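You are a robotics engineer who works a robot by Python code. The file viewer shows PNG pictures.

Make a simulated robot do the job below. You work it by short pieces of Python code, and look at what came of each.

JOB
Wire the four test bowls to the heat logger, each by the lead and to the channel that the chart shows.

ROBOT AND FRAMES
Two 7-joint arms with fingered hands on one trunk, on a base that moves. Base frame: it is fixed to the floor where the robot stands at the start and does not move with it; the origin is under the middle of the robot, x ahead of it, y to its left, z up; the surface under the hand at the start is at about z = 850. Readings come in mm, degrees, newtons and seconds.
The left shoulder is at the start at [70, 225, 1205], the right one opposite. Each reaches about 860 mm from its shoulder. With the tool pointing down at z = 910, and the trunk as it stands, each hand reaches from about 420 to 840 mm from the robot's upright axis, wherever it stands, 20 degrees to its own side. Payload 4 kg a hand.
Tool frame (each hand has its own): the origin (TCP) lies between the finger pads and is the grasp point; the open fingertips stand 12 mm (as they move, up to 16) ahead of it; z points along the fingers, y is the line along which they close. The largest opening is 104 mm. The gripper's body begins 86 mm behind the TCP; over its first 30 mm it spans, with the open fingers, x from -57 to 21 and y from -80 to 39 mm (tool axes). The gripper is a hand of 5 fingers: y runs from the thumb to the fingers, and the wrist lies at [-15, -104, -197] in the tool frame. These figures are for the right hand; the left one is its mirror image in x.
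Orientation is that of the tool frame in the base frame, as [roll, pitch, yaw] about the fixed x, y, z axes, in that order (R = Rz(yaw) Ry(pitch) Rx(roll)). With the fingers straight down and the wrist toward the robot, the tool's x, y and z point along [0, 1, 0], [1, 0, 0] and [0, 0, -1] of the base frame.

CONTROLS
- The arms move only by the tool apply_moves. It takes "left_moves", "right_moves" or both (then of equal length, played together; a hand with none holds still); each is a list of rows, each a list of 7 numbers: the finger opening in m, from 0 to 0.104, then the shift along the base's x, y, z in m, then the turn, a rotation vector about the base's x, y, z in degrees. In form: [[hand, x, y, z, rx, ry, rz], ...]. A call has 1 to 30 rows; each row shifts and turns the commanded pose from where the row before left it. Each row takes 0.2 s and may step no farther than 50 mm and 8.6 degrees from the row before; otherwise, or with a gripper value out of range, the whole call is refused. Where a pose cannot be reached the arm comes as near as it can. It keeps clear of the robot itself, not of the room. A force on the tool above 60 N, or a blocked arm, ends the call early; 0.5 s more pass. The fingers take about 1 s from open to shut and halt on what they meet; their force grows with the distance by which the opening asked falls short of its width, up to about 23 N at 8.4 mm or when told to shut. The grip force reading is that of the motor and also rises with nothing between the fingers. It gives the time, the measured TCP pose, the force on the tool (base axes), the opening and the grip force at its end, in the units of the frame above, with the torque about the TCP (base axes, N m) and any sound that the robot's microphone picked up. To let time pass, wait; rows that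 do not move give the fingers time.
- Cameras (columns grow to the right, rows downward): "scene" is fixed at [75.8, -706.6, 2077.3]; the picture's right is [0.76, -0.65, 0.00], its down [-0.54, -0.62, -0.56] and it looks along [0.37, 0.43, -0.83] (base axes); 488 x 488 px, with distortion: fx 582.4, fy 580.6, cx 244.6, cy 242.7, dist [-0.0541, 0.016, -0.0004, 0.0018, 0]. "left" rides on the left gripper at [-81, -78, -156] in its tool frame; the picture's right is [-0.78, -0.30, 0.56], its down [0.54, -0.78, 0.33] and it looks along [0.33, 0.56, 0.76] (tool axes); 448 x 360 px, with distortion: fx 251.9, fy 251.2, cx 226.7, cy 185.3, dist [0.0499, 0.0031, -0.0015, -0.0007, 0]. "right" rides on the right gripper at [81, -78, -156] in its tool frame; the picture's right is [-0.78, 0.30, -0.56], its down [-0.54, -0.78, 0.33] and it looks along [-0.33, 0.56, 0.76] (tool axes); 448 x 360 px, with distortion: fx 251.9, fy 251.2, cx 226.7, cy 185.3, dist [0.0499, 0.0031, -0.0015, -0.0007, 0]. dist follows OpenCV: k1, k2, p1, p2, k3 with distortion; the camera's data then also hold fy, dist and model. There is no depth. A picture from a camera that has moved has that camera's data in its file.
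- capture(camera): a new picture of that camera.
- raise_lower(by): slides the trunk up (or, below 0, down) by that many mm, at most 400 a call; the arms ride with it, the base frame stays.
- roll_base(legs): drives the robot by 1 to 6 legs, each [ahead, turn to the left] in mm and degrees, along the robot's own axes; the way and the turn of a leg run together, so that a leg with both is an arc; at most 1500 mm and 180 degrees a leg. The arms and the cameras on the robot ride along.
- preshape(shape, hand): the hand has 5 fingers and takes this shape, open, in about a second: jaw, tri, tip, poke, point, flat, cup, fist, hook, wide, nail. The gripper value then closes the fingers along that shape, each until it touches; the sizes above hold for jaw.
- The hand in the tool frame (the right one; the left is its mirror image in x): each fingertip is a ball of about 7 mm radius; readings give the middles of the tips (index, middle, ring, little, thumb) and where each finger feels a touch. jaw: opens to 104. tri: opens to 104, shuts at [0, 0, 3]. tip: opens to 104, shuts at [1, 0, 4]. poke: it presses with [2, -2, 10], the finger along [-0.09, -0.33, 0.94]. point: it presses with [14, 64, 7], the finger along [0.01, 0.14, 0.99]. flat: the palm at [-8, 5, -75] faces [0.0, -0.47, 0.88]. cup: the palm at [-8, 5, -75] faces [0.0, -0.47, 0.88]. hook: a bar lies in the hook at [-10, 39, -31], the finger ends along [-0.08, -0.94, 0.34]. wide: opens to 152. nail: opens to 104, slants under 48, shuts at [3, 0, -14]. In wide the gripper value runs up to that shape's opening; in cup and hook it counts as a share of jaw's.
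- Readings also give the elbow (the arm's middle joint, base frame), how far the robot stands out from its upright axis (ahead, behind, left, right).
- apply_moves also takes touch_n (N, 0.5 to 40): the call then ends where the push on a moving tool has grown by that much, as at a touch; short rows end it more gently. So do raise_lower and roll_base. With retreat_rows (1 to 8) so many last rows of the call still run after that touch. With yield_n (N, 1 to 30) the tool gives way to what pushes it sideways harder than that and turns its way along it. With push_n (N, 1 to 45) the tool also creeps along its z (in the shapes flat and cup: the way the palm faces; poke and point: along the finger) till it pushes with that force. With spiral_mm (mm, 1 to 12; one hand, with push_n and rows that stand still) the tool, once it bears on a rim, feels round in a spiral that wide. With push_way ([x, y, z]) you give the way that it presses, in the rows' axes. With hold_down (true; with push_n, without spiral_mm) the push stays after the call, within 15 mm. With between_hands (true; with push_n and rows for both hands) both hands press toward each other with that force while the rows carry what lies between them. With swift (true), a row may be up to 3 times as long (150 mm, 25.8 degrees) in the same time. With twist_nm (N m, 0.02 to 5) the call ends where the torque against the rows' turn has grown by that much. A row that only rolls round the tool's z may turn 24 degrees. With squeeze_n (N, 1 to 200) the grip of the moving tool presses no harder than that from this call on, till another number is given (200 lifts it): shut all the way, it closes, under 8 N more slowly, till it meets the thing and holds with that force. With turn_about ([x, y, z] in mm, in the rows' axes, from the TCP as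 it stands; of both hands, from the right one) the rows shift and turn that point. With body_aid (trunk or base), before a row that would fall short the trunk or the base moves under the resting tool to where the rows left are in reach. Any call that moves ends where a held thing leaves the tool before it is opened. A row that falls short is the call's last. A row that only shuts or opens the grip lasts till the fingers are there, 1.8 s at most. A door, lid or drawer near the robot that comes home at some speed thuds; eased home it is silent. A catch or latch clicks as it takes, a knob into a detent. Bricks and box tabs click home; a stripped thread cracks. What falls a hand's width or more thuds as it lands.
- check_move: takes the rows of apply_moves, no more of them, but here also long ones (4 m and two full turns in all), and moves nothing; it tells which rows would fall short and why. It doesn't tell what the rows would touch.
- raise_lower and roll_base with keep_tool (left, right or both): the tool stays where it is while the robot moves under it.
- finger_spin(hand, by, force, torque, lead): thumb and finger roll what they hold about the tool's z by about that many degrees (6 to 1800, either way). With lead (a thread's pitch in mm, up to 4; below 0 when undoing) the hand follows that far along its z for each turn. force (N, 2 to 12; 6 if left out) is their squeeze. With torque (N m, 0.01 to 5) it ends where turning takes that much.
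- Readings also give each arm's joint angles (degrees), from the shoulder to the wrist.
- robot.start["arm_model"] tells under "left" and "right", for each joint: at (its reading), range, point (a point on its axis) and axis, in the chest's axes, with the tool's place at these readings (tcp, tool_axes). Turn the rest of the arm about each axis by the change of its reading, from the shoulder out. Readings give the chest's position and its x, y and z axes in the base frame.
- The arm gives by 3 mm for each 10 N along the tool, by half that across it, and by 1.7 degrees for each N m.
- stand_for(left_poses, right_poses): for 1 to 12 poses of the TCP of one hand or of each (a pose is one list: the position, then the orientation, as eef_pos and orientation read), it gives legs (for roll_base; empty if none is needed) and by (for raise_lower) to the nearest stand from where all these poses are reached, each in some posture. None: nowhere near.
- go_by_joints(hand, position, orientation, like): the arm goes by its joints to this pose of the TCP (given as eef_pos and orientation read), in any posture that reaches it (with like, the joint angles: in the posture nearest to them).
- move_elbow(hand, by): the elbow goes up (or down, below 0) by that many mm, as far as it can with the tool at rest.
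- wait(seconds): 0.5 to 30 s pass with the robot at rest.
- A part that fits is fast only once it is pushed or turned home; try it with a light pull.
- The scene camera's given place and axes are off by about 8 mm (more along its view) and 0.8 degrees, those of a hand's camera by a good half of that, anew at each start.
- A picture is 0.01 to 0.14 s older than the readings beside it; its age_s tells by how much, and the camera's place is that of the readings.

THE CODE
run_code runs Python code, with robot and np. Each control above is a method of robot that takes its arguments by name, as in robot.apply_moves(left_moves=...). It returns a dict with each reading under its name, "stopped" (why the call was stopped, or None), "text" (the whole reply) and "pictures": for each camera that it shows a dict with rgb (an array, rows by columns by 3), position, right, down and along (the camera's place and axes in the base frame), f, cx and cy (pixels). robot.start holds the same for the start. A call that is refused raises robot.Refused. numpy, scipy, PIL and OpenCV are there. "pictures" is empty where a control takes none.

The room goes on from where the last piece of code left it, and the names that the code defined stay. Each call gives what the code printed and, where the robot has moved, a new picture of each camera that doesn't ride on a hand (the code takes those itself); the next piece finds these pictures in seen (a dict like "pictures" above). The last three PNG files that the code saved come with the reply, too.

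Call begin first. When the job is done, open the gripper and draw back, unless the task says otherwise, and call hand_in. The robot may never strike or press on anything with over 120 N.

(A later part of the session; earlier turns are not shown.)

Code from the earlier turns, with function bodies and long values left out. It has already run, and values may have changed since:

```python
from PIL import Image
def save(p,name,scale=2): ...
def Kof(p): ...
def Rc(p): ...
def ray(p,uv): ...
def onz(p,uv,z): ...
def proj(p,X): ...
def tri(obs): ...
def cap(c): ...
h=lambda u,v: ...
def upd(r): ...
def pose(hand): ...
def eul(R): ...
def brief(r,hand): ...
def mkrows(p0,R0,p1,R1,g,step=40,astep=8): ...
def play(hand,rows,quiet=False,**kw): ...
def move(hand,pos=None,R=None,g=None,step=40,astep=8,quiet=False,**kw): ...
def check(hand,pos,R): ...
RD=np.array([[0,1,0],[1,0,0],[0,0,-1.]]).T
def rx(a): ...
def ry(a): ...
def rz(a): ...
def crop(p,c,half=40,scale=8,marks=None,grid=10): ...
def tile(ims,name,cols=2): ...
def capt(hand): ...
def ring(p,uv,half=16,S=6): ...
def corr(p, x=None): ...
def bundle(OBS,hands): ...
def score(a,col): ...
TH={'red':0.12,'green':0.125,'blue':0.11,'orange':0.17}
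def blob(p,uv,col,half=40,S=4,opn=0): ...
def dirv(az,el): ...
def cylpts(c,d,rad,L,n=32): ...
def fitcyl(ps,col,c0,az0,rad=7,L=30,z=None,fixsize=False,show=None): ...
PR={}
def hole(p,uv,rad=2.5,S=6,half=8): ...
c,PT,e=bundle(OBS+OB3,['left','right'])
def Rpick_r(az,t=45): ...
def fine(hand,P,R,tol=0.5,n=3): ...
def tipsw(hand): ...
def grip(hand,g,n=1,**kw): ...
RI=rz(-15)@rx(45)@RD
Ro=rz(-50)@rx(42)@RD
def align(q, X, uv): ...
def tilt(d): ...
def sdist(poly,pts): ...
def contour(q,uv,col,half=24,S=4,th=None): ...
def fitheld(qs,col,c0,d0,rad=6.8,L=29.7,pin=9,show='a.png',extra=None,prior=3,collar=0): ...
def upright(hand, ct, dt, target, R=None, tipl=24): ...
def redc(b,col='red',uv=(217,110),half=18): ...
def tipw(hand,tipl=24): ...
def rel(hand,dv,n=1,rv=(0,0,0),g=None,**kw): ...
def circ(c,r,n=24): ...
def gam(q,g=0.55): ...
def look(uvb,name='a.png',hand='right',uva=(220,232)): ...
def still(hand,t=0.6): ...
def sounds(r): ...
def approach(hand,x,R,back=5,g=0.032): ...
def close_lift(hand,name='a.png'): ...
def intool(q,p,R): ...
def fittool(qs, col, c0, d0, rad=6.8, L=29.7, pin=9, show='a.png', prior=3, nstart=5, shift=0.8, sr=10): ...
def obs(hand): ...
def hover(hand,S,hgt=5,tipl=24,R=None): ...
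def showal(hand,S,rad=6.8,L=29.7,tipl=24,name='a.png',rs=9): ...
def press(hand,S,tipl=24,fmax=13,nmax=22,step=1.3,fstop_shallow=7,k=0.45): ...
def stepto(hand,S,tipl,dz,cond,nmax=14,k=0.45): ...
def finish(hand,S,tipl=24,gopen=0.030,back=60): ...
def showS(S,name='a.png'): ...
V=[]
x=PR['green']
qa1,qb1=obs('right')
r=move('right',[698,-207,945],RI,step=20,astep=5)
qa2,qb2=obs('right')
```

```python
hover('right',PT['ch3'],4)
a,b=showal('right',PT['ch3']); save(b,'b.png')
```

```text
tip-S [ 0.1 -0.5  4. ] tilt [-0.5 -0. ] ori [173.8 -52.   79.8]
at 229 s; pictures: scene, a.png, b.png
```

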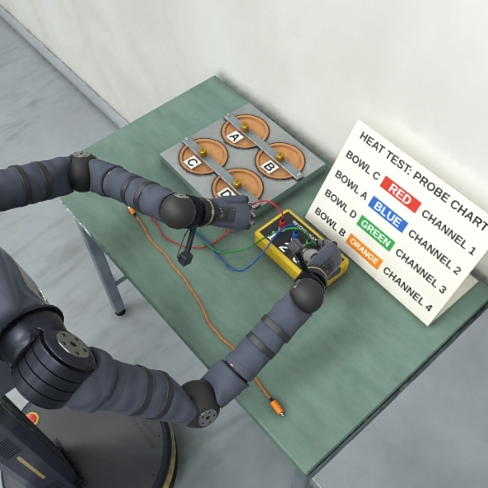

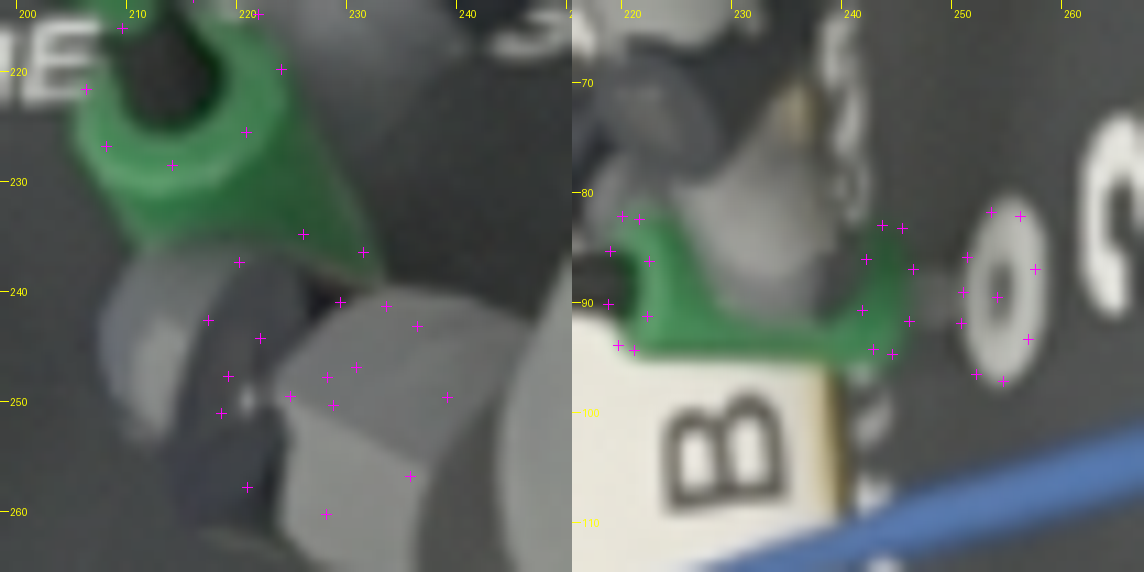

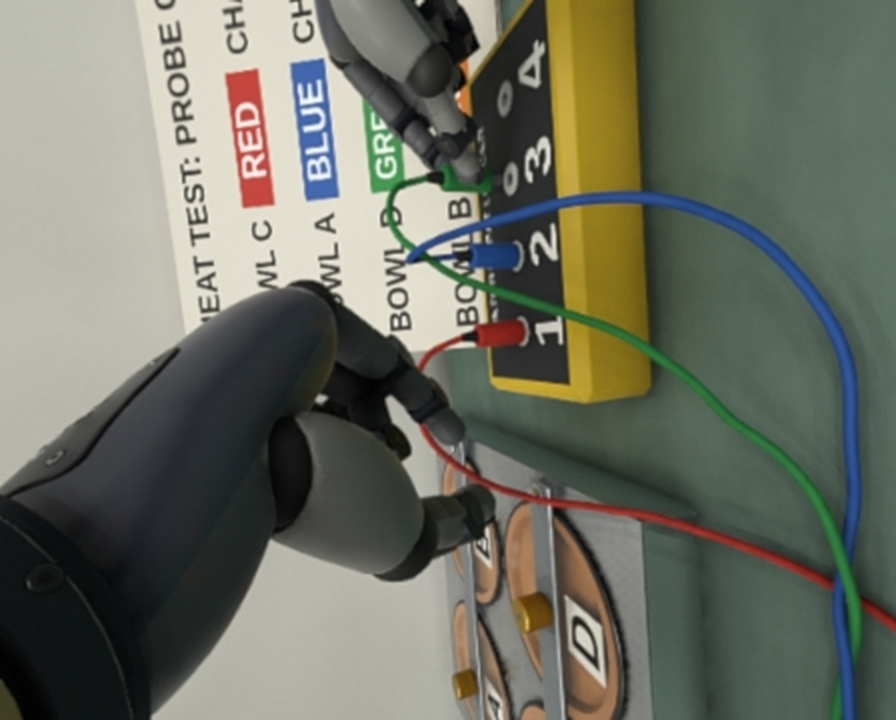

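```python
rel('right',[0,-0.3,-2],1,quiet=True)
snap=press('right',PT['ch3'])
a,b=showal('right',PT['ch3'])
```

```text
0 tip [-0.1  0.2  0.9] F [-0.4  0.9 -0.3] w 9.6 gf 19.5 []
1 tip [-1.3  0.7 -0.2] F [ 0.4 -0.5  0.4] w 9.6 gf 20.5 []
2 tip [ 0.3 -0.3 -2.6] F [-0.2 -0.2  0.9] w 9.6 gf 19.8 []
3 tip [-0.4 -1.3 -2.4] F [-0.5 -0.4  1.2] w 9.6 gf 20.4 []
4 tip [-0.5 -1.7 -2.8] F [-0.1  0.6  2.8] w 9.6 gf 20.5 []
5 tip [-0.1 -0.8 -3.5] F [-1.2 -0.7  3.9] w 9.6 gf 19.8 []
6 tip [-0.2 -0.5 -4. ] F [-0.7 -0.3  5.4] w 10.2 gf 20.3 []
7 tip [-0.2 -0.2 -4.4] F [-1.9 -0.7  5. ] w 10.9 gf 19.6 []
8 tip [-2.1 -0.3 -4.7] F [-1.6 -0.6  5.9] w 10.9 gf 20.4 []
9 tip [-2.6  0.2 -5.2] F [-0.3 -0.4  7.8] w 10.8 gf 19.7 []
10 tip [-1.8 -0.8 -6.5] F [-0.7 -0.9  8.8] w 10.8 gf 19.5 []
11 tip [-1.  -1.  -6.9] F [-1.8 -1.3 10.3] w 10.9 gf 20.4 []
12 tip [-0.5 -1.7 -9.8] F [-0.5 -0.6  8.1] w 10.9 gf 20.0 ['heard: snap']
at 243 s; pictures: scene, a.png
```

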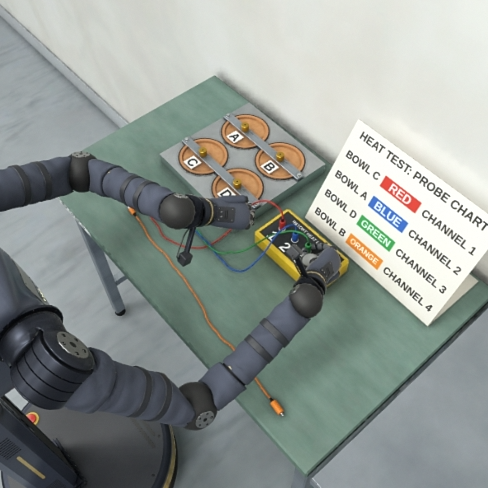

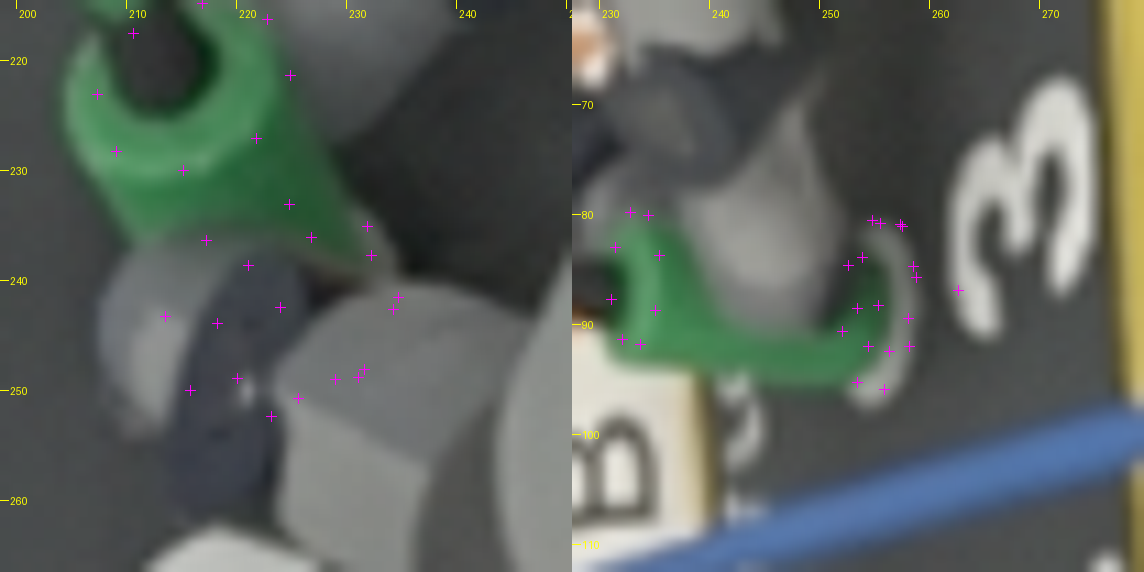

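```python
def finish2(hand,S,tipl=24,gopen=0.030,back=60,fhome=10):
    stepto(hand,S,tipl,-1.2,lambda f:f>fhome,4)
    stepto(hand,S,tipl,1.5,lambda f:f<5,6)
    r=grip(hand,0.016,2,quiet=True); s=sounds(r); r=grip(hand,gopen,2,quiet=True); s+=sounds(r)
    p,R=pose(hand); r=rel(hand,-R[:,2]*back,5); print(s+sounds(r))
finish2('right',PT['ch3']); a,b=showS(PT['ch3'],'c.png')
move('right',[610,-360,1000],rz(-10)@rx(20)@RD)
V=[]
for P,R in [([440,-490,940],RD),([420,-500,930],rz(35)@RD)]:
    print(check('right',P,R)[:40])
    r=move('right',P,R); upd(robot.wait(seconds=0.5)); V.append(capt('right'))
PR['orange']=fitcyl(V,'orange',PR['orange'][:3],PR['orange'][3],rad=6.9,L=29.7,z=856.4,fixsize=True,show='b.png')
print(check('right',PR['orange'][:3]+[0,5,3],Rpick_r(PR['orange'][3])))
```

```text
n 3 tip [ -0.9  -1.3 -10.1] F [ 1.2  1.  10.2] []
n 5 tip [ -1.4  -2.  -10.6] F [1.5 1.2 3.8] []
t=253.6 stop=None right pos=[679.7, -253.4, 954.9] ori=[173.6, -52.1, 79.8] F=[-0.2, 0.1, -0.1] M=[0.03, -0.03, -0.02] w=34.0 gf=0.1
[]
t=255.1 stop=None right pos=[612.3, -361.5, 1000.0] ori=[179.7, -20.1, 79.9] F=[0.1, 0.4, 0.0] M=[0.0, 0.0, -0.02] w=34.0 gf=0.1
every row is in reach
right fingertips a
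t=256.9 stop=None right pos=[439.4, -490.1, 939.4] ori=[-179.6, -0.1, 90.2] F=[0.7, -0.3, -0.1] M=[-0.01, -0.01, 0.0] w=34.0 gf=0.1
every row is in reach
right fingertips a
t=258.9 stop=None right pos=[420.5, -497.8, 929.4] ori=[180.0, 0.4, 125.5] F=[-0.3, 0.4, -0.1] M=[-0.03, 0.0, 0.01] w=34.0 gf=0.0
orange [ 387.5 -430.7  856.4  -96.5    6.9   29.7] n 2 rms [0.6, 0.4]
every row is in reach
right fingertips at the last pose, as now bent (base frame): [[409.0, -430.0, 857.0], [387.0, -398.0, 899.0], [383.0, -404.0, 917.0], [381.0, -406.0, 929.0], [364.0, -424.0, 859.0]]
at 259 s; pictures: scene, c.png, b.png
```

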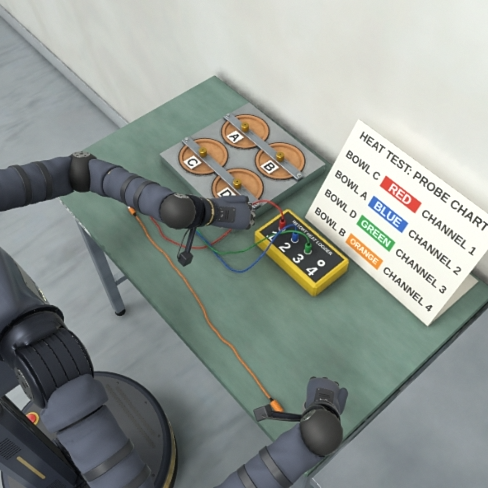

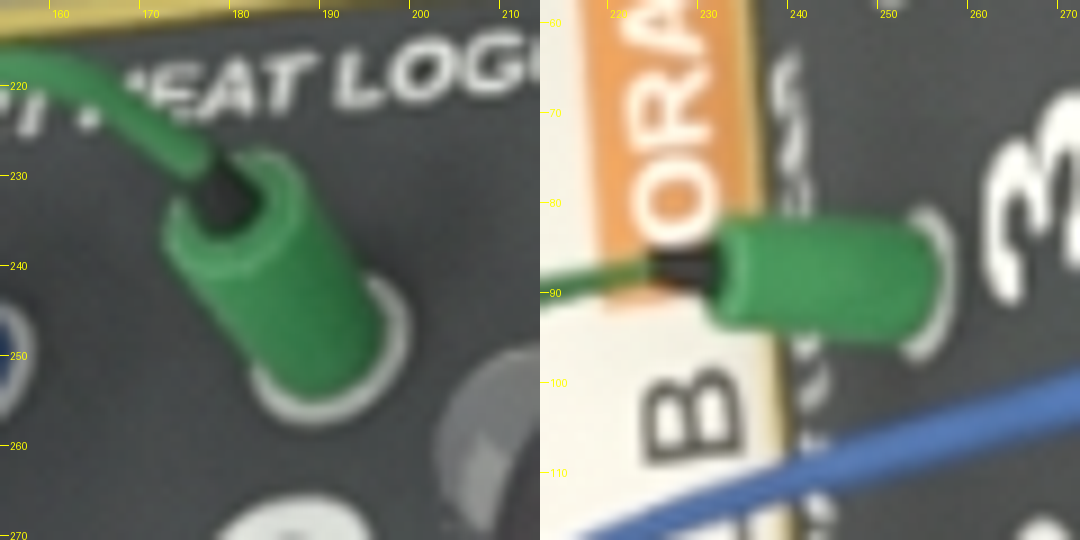

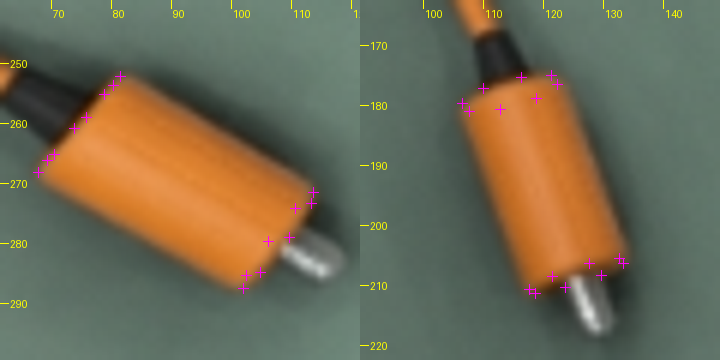

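```python
x=PR['orange']
move('right',[400,-440,950],RD,g=0.040)
r=approach('right',x,Rpick_r(x[3]),g=0.034)
if r['stopped'] and r['right_eef_pos'][2]<863.5:
    F=still('right',0.5)
    if F[2]>0.7: rel('right',[0,0,1.0]); still('right',0.5)
    close_lift('right')
```

```text
t=260.7 stop=None right pos=[400.5, -438.5, 949.8] ori=[179.8, 0.2, 89.7] F=[-1.1, 0.1, 0.4] M=[-0.03, 0.0, 0.01] w=41.3 gf=0.1
t=265.9 stop=stopped in row 8 (right hand): the force on the tool changed by as much as was asked; the commanded pose now lies on the row's line, as far along as the tool got right pos=[387.2, -424.0, 861.1] ori=[-179.9, 44.9, 83.1] F=[0.2, -0.1, 0.9] M=[0.0, 0.02, 0.0] w=36.3 gf=0.1
None [[ 411.  -429.   859.5]
 [ 361.3 -422.8  859.9]] target [ 388.  -425.8  856.4]
t=266.4 stop=None right pos=[387.2, -424.2, 861.2] ori=[-179.9, 44.9, 83.1] F=[-0.3, 0.1, 0.3] M=[-0.01, 0.0, -0.02] w=36.3 gf=0.1
t=269.9 stop=None right pos=[387.2, -424.2, 861.4] ori=[-179.9, 44.9, 83.1] F=[0.5, -0.8, 1.9] M=[0.01, 0.01, 0.01] w=13.8 gf=13.2
t=271.0 stop=None right pos=[386.6, -425.1, 886.4] ori=[-179.9, 44.9, 83.1] F=[0.2, 0.0, -0.3] M=[0.01, -0.03, -0.03] w=11.6 gf=19.0
[[0.5, 13.5, 3.9], [-7.7, -2.1, -58.7], [-24.9, -5.3, -64.8], [-37.5, -4.9, -70.5], [0.2, -11.6, 1.5]] [[1.8, 8.4, 3.7], None, None, None, [2.2, -5.9, 2.9]]
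at 272 s; pictures: scene, a.png
```

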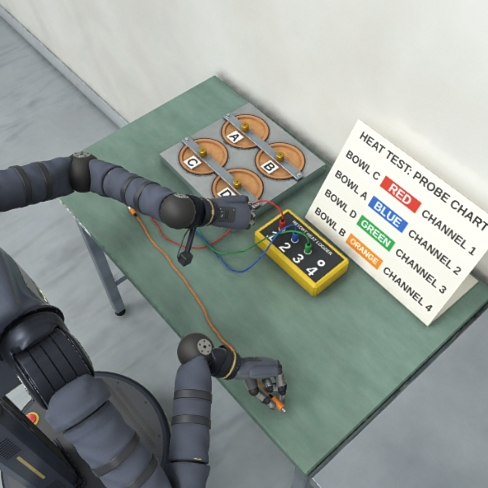

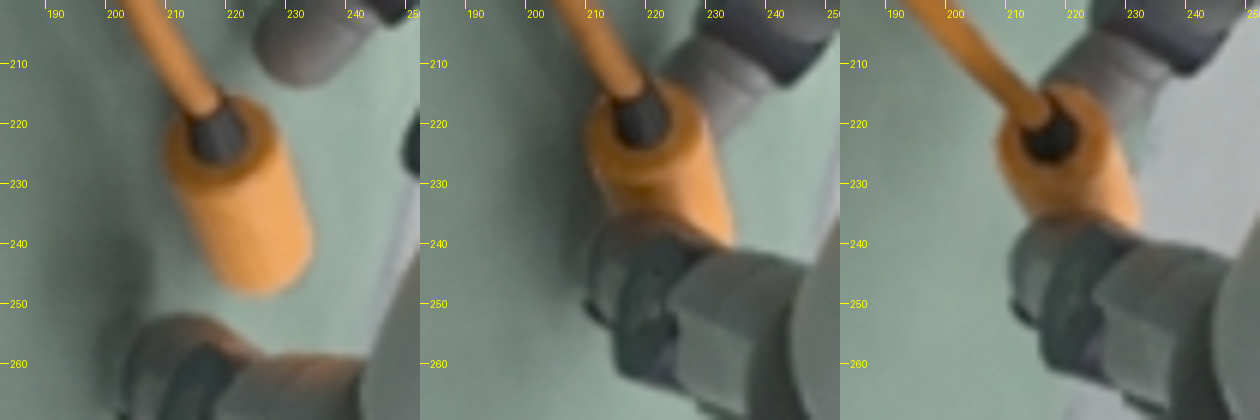

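```python
_score=score
def score(a,col):
    if col=='orange':
        a=a.astype(float); r,g,b=a[...,0],a[...,1],a[...,2]; return (r-g)/(r+g+b+40)
    return _score(a,col)
TH['orange']=0.085
move('right',[500,-400,960],Rpick_r(-90,30),step=20,astep=5)
r=move('right',[620,-320,975],rz(0)@rx(45)@RD,step=20,astep=5)
move('left',[590,-95,1005],Ro,step=20)
r=move('right',[660,-275,950],rz(30)@rx(45)@RD,step=20,astep=5)
qa1,qb1=obs('right')
r=move('right',[698,-253,942],RI,step=20,astep=5)
qa2,qb2=obs('right')
print(r['right_fingertips'],r.get('right_touch'))
ct,dt=fittool([qa2,qb1,qb2],'orange',np.array([1.,0,6]),np.array([-.707,0,.707]))
tile([Image.fromarray(q['rgb']) for q in (qa1,qb1,qa2,qb2)],'b.png')
```

```text
t=274.0 stop=None right pos=[500.5, -401.5, 960.5] ori=[179.5, 30.1, 90.2] F=[-0.4, 0.6, -0.1] M=[-0.02, 0.04, 0.02] w=10.9 gf=19.4
t=277.9 stop=None right pos=[620.4, -317.9, 973.9] ori=[-179.5, -44.9, 89.8] F=[-1.0, 0.7, 0.3] M=[-0.02, -0.01, -0.04] w=10.9 gf=20.0
t=279.2 stop=None left pos=[589.4, -94.6, 1005.7] ori=[-180.0, -41.9, 39.8] F=[-0.1, 0.4, 0.5] M=[0.03, 0.02, 0.02] w=20.2 gf=0.1
t=280.9 stop=None right pos=[659.3, -274.8, 950.3] ori=[179.6, -45.1, 120.6] F=[-0.8, -0.3, -0.5] M=[-0.03, 0.01, -0.01] w=10.9 gf=19.8
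t=284.0 stop=None right pos=[700.4, -254.1, 942.2] ori=[-179.8, -45.2, 74.5] F=[0.1, -0.3, -0.7] M=[0.02, 0.02, 0.02] w=10.9 gf=19.9
[[3.0, 11.7, 4.1], [-7.7, -2.1, -58.7], [-24.9, -5.3, -64.8], [-37.5, -4.9, -70.5], [2.1, -10.3, 2.5]] [[2.8, 8.2, 4.2], None, None, None, [3.0, -5.8, 4.0]]
in tool [1.5 2.3 5.6] [-0.71, -0.051, 0.702] shifts [[-0.2, 0.3], [0.2, 0.9]]
at 285 s; pictures: scene, a.png, b.png
```

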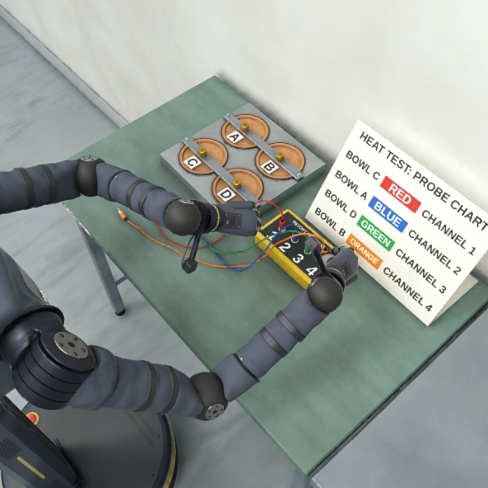

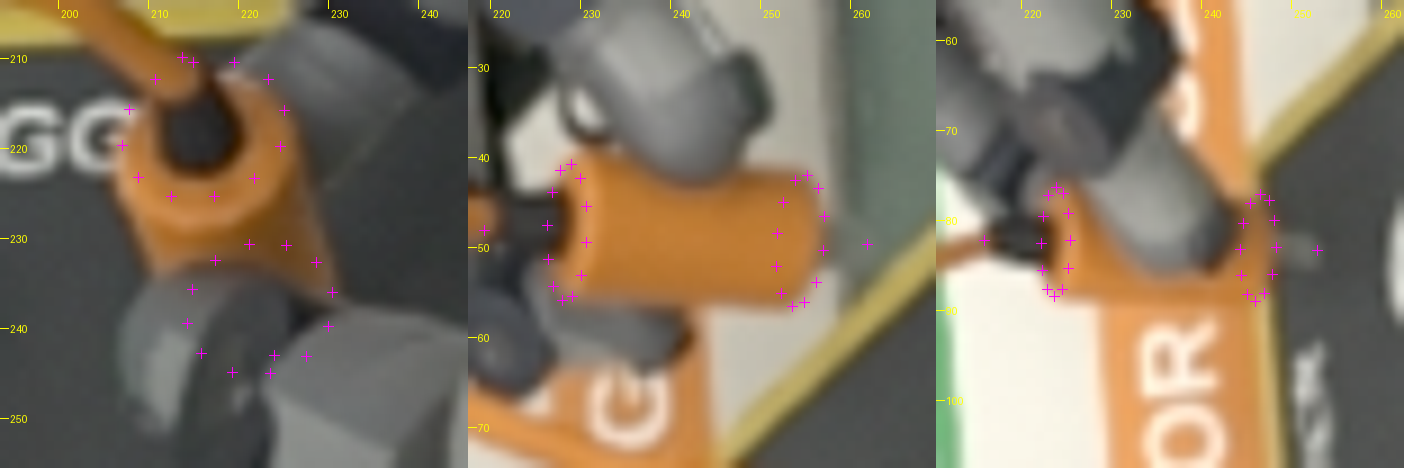

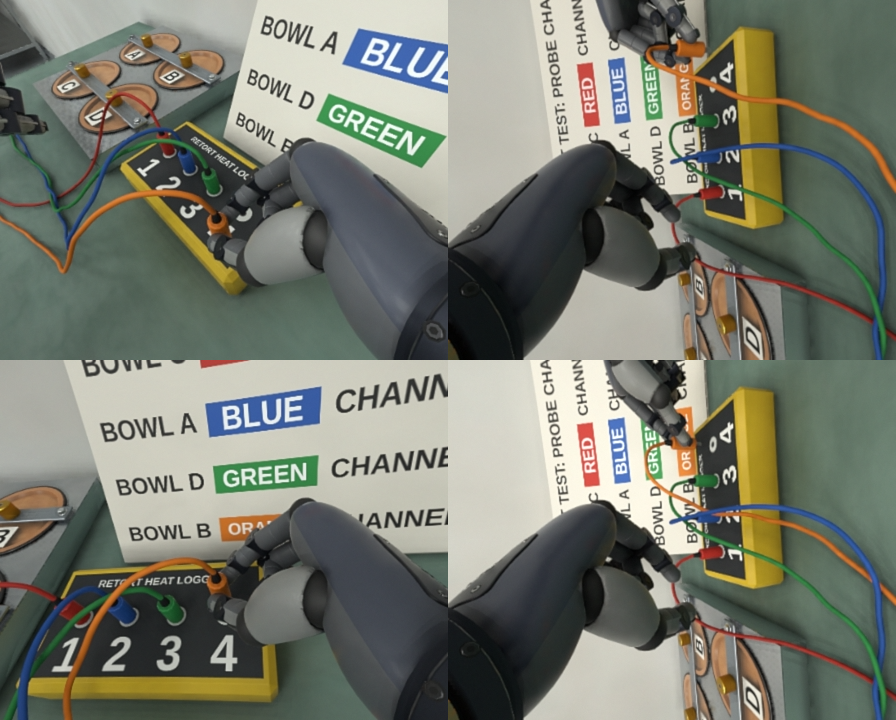

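```python
ct=np.array([1.6,1.3,5.8]); dt=np.array([-0.71,-0.03,0.702]); dt/=np.linalg.norm(dt)
hover('right',PT['ch4'],4)
a,b=showal('right',PT['ch4'])
```

```text
tip-S [ 1.5 -0.2  4.7] tilt [ 0.1 -0.2] ori [177.4 -45.1  76.6]
at 287 s; pictures: scene, a.png
```

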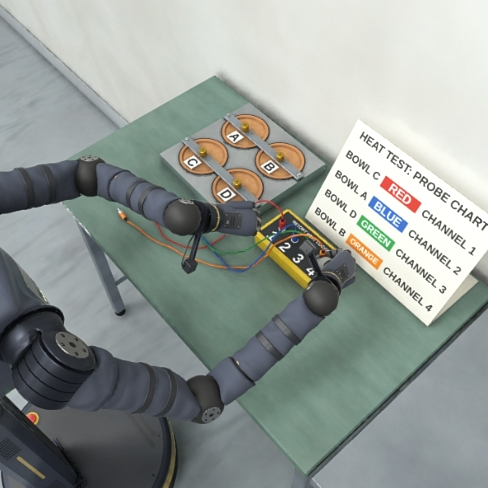

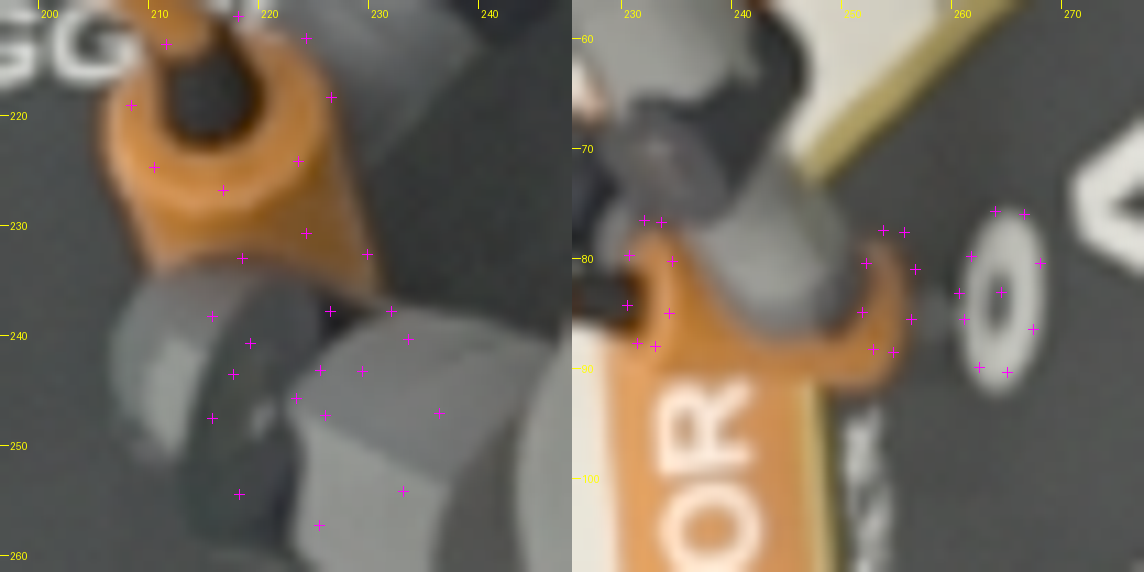

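```python
rel('right',[-1.2,-1.3,-2.5],1,quiet=True)
snap=press('right',PT['ch4'])
a,b=showal('right',PT['ch4'])
```

```text
0 tip [ 0.3 -1.8  1.1] F [ 0.9  0.1 -0.3] w 10.9 gf 19.9 []
1 tip [ 0.6 -2.   0.6] F [-0.5 -1.1 -0.5] w 10.9 gf 20.1 []
2 tip [ 0.6 -0.9 -0.3] F [-0.4 -0.4 -0.1] w 10.9 gf 20.1 []
3 tip [ 0.9 -1.8 -1.9] F [-0.1  0.4  2.3] w 11.0 gf 19.9 []
4 tip [-0.3 -0.5 -2.1] F [-0.6  0.3  2.4] w 11.0 gf 19.6 []
5 tip [-0.7 -1.3 -2.5] F [ 0.4 -0.1  3. ] w 11.0 gf 19.4 []
6 tip [-1.3 -2.6 -3.3] F [-0.6 -0.5  4.4] w 11.0 gf 19.8 []
7 tip [-1.7 -1.  -4.1] F [-0.2 -0.7  4.1] w 11.5 gf 19.7 []
8 tip [-1.6 -1.5 -3.8] F [-0.1  0.1  5.5] w 11.5 gf 20.5 []
9 tip [ 0.3 -2.5 -5.4] F [ 0.1 -0.7  6.6] w 11.6 gf 19.9 []
10 tip [ 0.7 -3.1 -5.8] F [-0.5 -0.5  7.2] w 11.6 gf 20.3 []
11 tip [ 0.4 -2.8 -5.8] F [-0.5 -2.2  9.5] w 11.6 gf 19.9 []
12 tip [ 1.1 -3.2 -6.8] F [-0.2 -1.8  9.4] w 11.3 gf 19.8 []
13 tip [ 1.1 -3.6 -7. ] F [-0.7  0.3 10.1] w 11.3 gf 20.1 []
14 tip [  1.   -3.  -10.5] F [-2.  -0.4  8.9] w 11.4 gf 20.2 ['heard: snap']
at 304 s; pictures: scene, a.png
```

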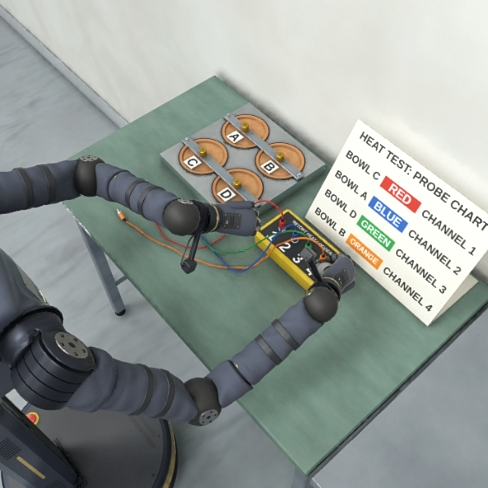

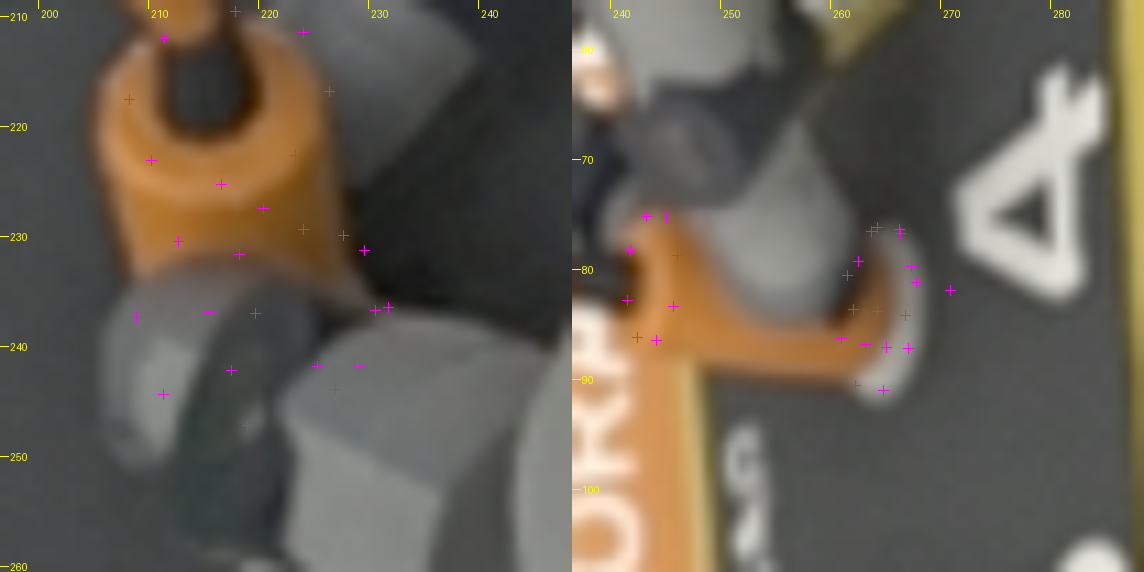

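```python
finish2('right',PT['ch4']); a,b=showS(PT['ch4'],'c.png')
move('right',[620,-370,1060],rz(0)@rx(15)@RD)
move('left',[560,60,1060],rz(-30)@rx(15)@RD,g=0.034)
V=[]
for P,R in [([490,300,1000],RD),([520,390,950],RD),([500,400,940],rz(-35)@RD)]:
    r=move('left',P,R); upd(robot.wait(seconds=0.5)); V.append(capt('left'))
tile([Image.fromarray(p['rgb']).resize((672,540),Image.BICUBIC) for p in V],'a.png',2)
save(cap('scene'),'b.png')
```

```text
n 2 tip [ -0.9  -1.7 -10.8] F [ 0.9  0.  11.2] []
n 4 tip [ -0.5  -1.1 -10.8] F [0.6 0.  4.6] []
t=314.2 stop=None right pos=[684.1, -294.1, 956.9] ori=[177.2, -45.3, 76.8] F=[0.0, -0.4, -0.7] M=[0.0, -0.03, -0.01] w=33.2 gf=0.1
[]
t=315.8 stop=None right pos=[619.4, -371.5, 1060.7] ori=[-179.8, -14.7, 90.1] F=[0.5, 0.3, 0.2] M=[-0.02, -0.03, -0.02] w=33.2 gf=0.1
t=317.4 stop=None left pos=[558.0, 60.6, 1060.4] ori=[180.0, -15.2, 60.0] F=[-0.3, -1.1, 0.4] M=[0.04, 0.01, -0.03] w=35.1 gf=0.1
t=319.2 stop=None left pos=[492.1, 298.5, 999.3] ori=[-179.9, 0.4, 90.3] F=[-0.9, 0.6, 0.1] M=[0.03, -0.01, -0.02] w=35.1 gf=0.0
t=320.8 stop=None left pos=[520.8, 390.4, 949.7] ori=[-179.9, 0.0, 89.7] F=[1.1, 1.1, -0.4] M=[-0.03, -0.02, 0.02] w=35.1 gf=0.0
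t=322.7 stop=None left pos=[498.1, 401.7, 941.1] ori=[179.9, 0.1, 55.1] F=[-0.7, 0.3, 0.0] M=[-0.02, 0.02, 0.01] w=35.1 gf=0.0
at 323 s; pictures: scene, c.png, a.png, b.png
```

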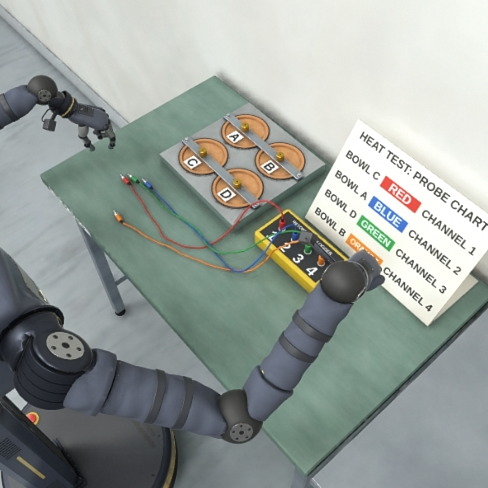

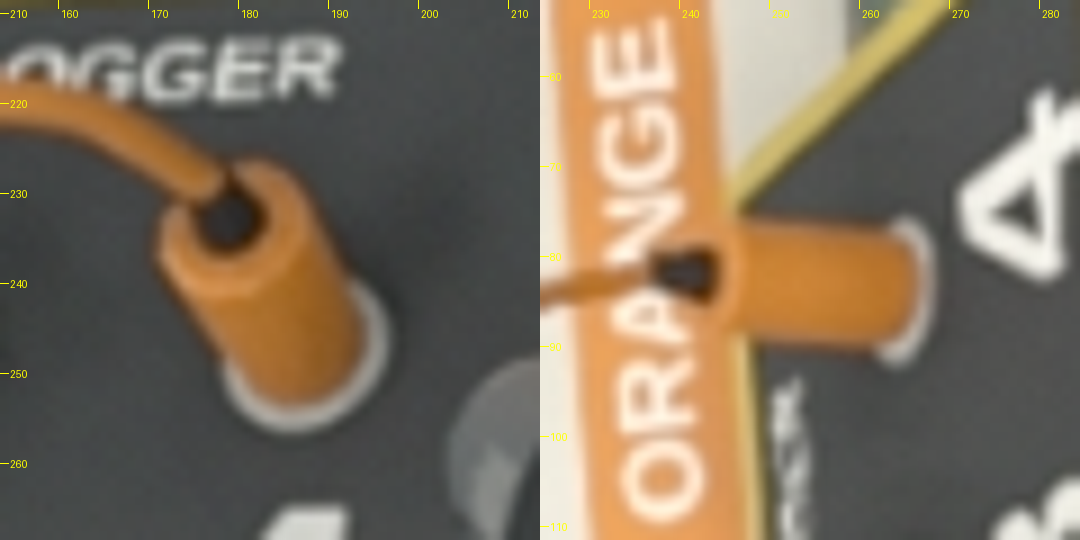

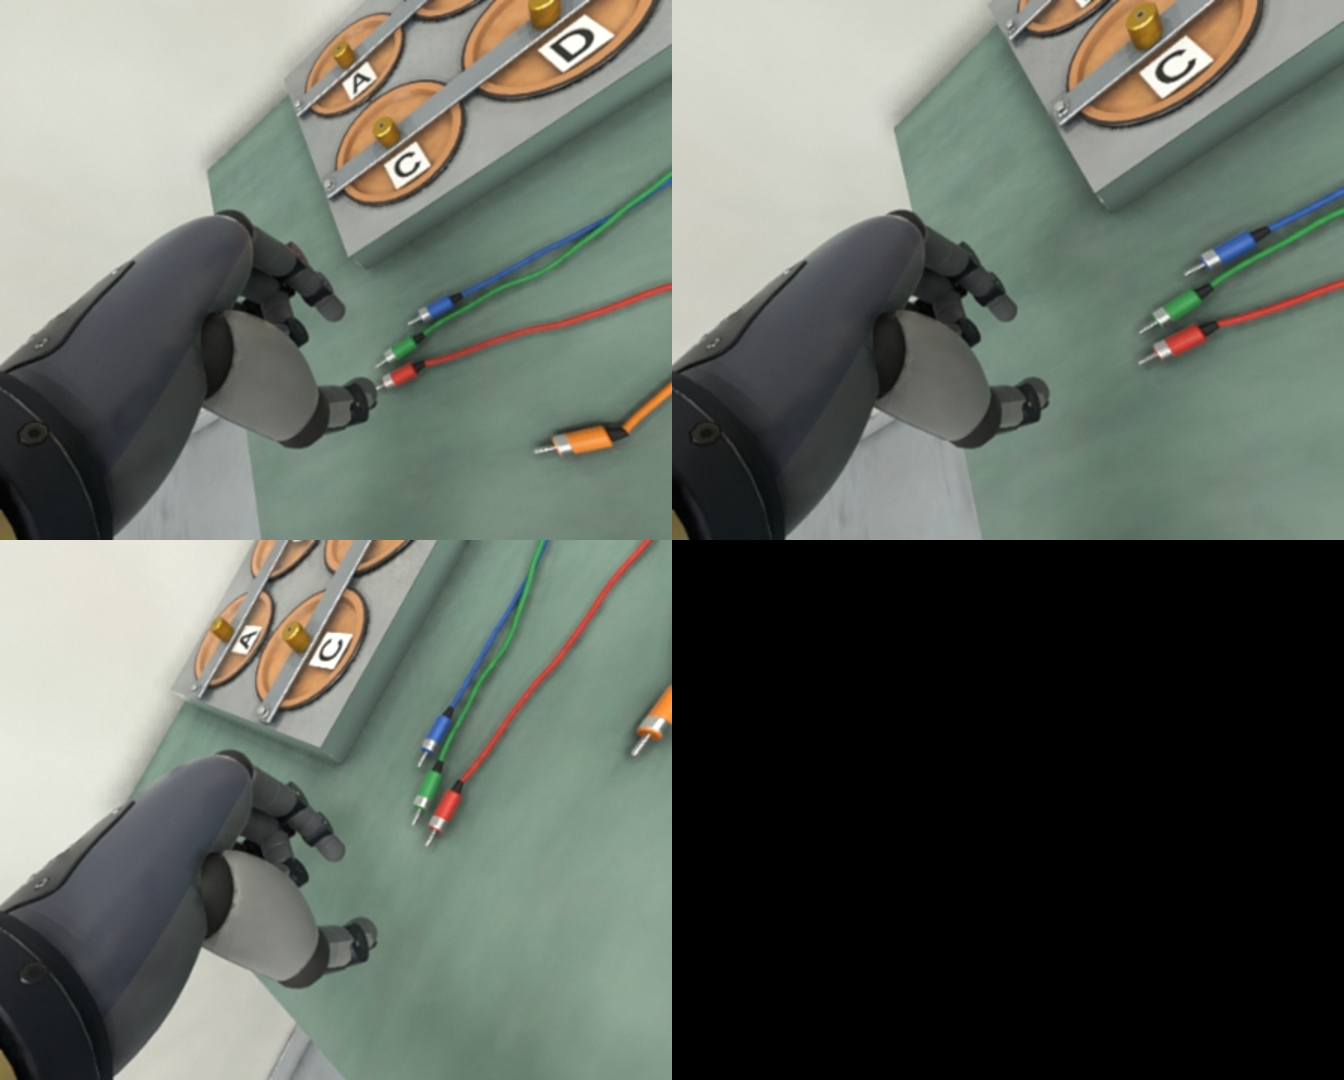

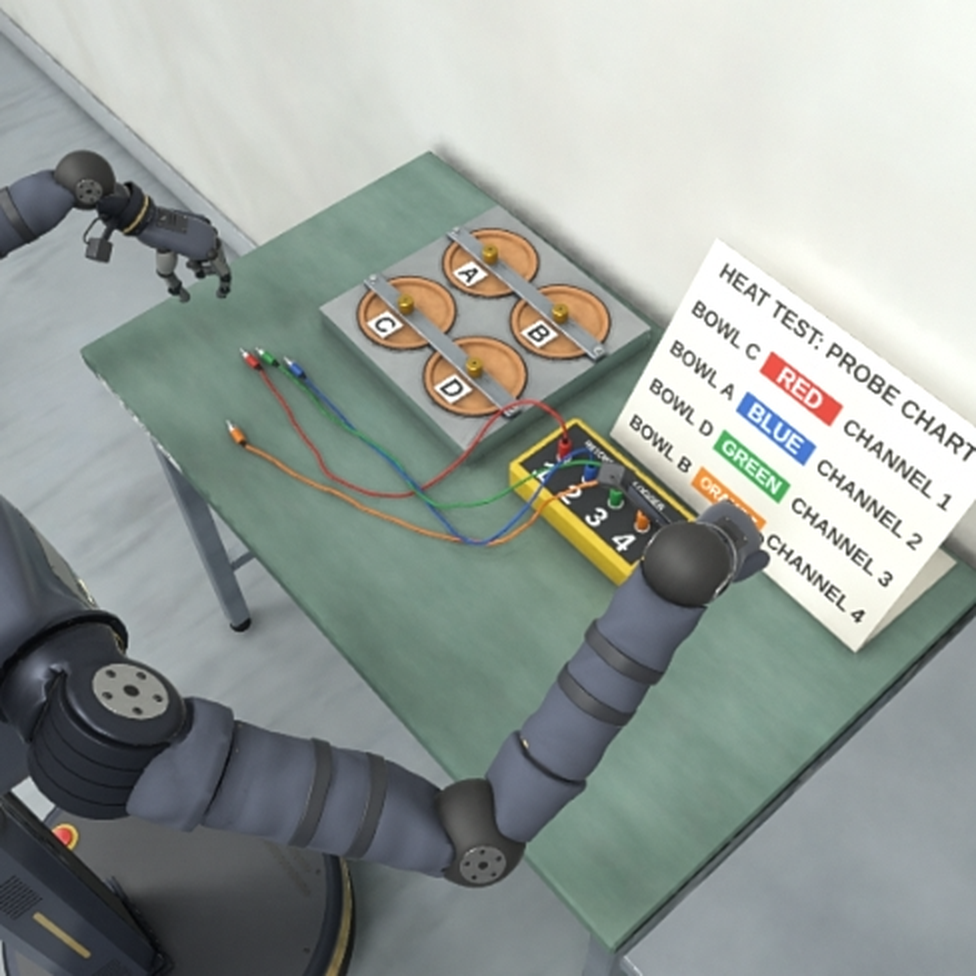

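```python
PL={}
g0={'blue':(V[1],(374,166)),'green':(V[1],(341,203)),'red':(V[1],(344,226)),'orange':(V[0],(392,293))}
V2=[]
for P,R in [([470,330,940],rz(-25)@RD),([460,300,930],rz(10)@RD)]:
    r=move('left',P,R); upd(robot.wait(seconds=0.5)); V2.append(capt('left'))
c0=onz(corr(g0['orange'][0]),g0['orange'][1],856.5)
PL['orange']=fitcyl([V[0]]+V2,'orange',c0,70,rad=6.5,L=24,show='a.png')
for col in ('blue','green','red'):
    c0=onz(corr(g0[col][0]),g0[col][1],856.5)
    PL[col]=fitcyl(V+V2[:1],col,c0,88,rad=6.5,L=24,show='b.png' if col=='red' else None)
```

```text
t=324.0 stop=None left pos=[469.1, 331.6, 938.3] ori=[-180.0, -0.3, 65.0] F=[0.2, -1.4, -0.2] M=[-0.01, -0.01, -0.01] w=35.1 gf=0.0
t=326.0 stop=None left pos=[461.6, 298.6, 933.0] ori=[180.0, 0.3, 100.2] F=[0.3, -0.8, 0.8] M=[-0.02, 0.01, -0.01] w=35.1 gf=0.2
orange [421.5 227.1 855.4  84.3   5.8  21.4] n 3 rms [0.9, 0.6, 0.7]
blue [547.6 268.4 856.8  88.9   5.4  20.7] n 4 rms [0.5, 0.9, 1.4, 0.5]
green [530.9 312.4 856.7  95.6   5.4  20.6] n 4 rms [0.4, 0.9, 1.2, 0.6]
red [510.6 323.  856.8  90.    5.6  21.2] n 4 rms [0.5, 0.9, 1.2, 0.5]
at 327 s; pictures: scene, a.png, b.png
```

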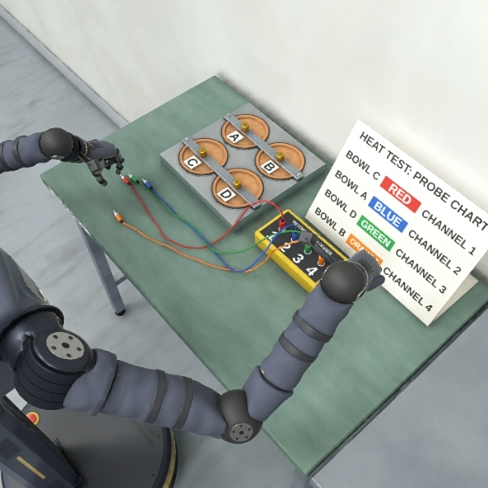

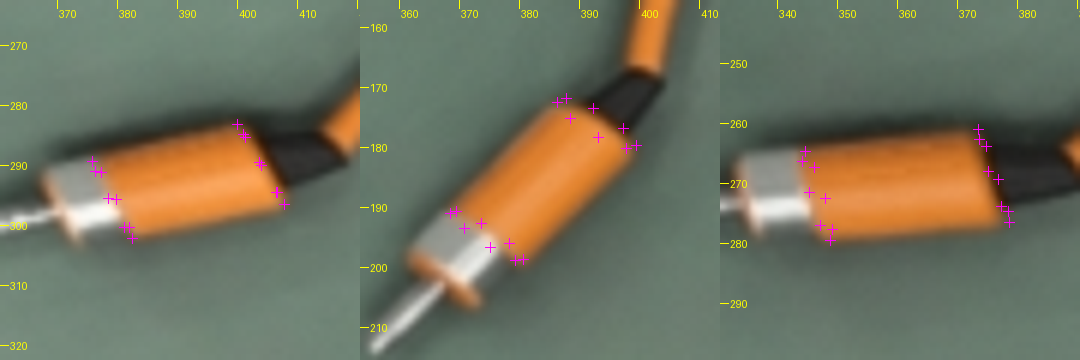

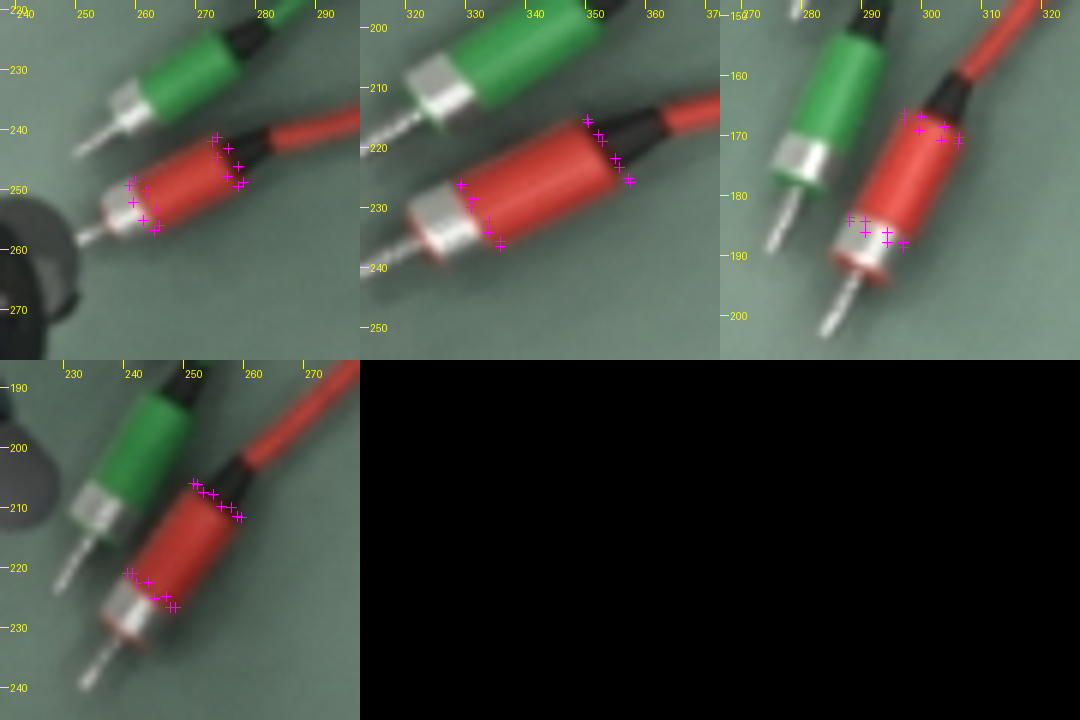

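```python
qs=[corr(q) for q in V+V2[:1]]
tip=tri([(qs[0],(250.3,258.4)),(qs[2],(283.7,203.4)),(qs[3],(233.3,240.4))]); fl=tri([(qs[1],(322.5,234.5)),(qs[2],(289.5,192.5)),(qs[3],(239.6,231.5))])
print(tip,fl,PL['red'])
x=PL['orange']; q=corr(V2[0]); print(onz(q,(355.5,214),x[2])-x[:3],onz(q,(366.8,203),x[2])-x[:3])
def Rpick_l(az,t=45): return rz(az-90)@rx(t)@RD
print(check('left',x[:3]+[0,-3,4],Rpick_l(x[3])))
for psi in (10,20,30,40):
    print(psi,robot.stand_for(left_poses=[[*(PT[n]+[0,5,25]),*eul(rz(psi)@rx(-45)@RD)] for n in 'ABCD'])['text'].replace('\n',' '))
```

```text
(array([512.2, 355. , 853. ]), [array([-1.1,  0.6]), array([-0.4,  0.8]), array([ 1.4, -1.7])]) (array([510. , 342.7, 858.8]), [array([1.1, 1.4]), array([-1.1,  0.7]), array([-0.1, -1.2])]) [510.6 323.  856.8  90.    5.6  21.2]
[ 3.6 33.3  0. ] [ 1.9 20.   0. ]
every row is in reach
left fingertips at the last pose, as now bent (base frame): [[445.0, 224.0, 856.0], [414.0, 197.0, 898.0], [412.0, 203.0, 915.0], [411.0, 207.0, 929.0], [396.0, 228.0, 857.0]]
10 legs: [[225.0, 0.0]] by: 0.0
20 legs: [[150.0, 0.0]] by: -100.0
30 legs: [[150.0, 0.0]] by: 0.0
40 legs: [[150.0, 0.0]] by: 0.0
at 327 s; pictures: scene
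```

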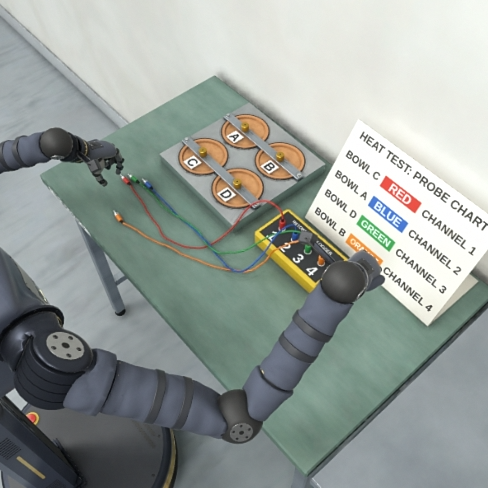

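```python
x=PL['orange']
r=approach('left',x,Rpick_l(x[3]),back=1.0,g=0.030)
if r['stopped'] and r['left_eef_pos'][2]<863.5:
    F=still('left',0.5)
    if F[2]>0.9: rel('left',[0,0,0.8]); still('left',0.5)
    close_lift('left')
```

```text
t=332.8 stop=stopped in row 9 (left hand): the force on the tool changed by as much as was asked; the commanded pose now lies on the row's line, as far along as the tool got left pos=[423.9, 223.8, 860.6] ori=[-179.7, -44.9, 84.1] F=[0.5, -0.9, 1.8] M=[0.01, -0.03, -0.02] w=28.8 gf=0.1
[[-4.0, 23.4, 12.0], None, None, None, None] [[445.5 223.8 857.2]
 [400.9 229.  859.1]] target [421.4 226.1 855.4]
t=333.4 stop=None left pos=[424.0, 224.1, 860.9] ori=[-179.7, -45.0, 84.2] F=[-0.5, 0.8, 1.7] M=[0.05, -0.06, 0.02] w=30.2 gf=0.0
t=333.7 stop=None left pos=[423.4, 224.3, 861.1] ori=[-179.6, -44.9, 84.0] F=[0.0, -0.5, 2.5] M=[-0.01, -0.03, 0.02] w=30.2 gf=0.1
t=334.2 stop=None left pos=[421.6, 224.3, 859.6] ori=[-179.6, -44.9, 84.0] F=[0.4, -0.2, 1.2] M=[0.0, -0.03, 0.0] w=29.7 gf=0.0
t=336.5 stop=None left pos=[423.4, 223.6, 863.5] ori=[179.4, -45.2, 84.9] F=[2.5, -1.9, 6.2] M=[-0.01, 0.0, 0.01] w=10.6 gf=20.5
t=337.5 stop=stopped in row 3 (left hand): the held thing left the tool; the commanded pose is now the measured one left pos=[422.3, 225.4, 870.7] ori=[179.9, -44.9, 84.4] F=[-0.6, 0.0, 0.5] M=[0.01, -0.01, -0.02] w=0.1 gf=12.7
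[[-1.2, 7.1, 4.2], [8.1, -4.2, -47.6], [25.1, -6.8, -55.2], [36.1, -8.5, -61.6], [1.8, -6.0, 3.2]] None
at 338 s; pictures: scene, a.png
```

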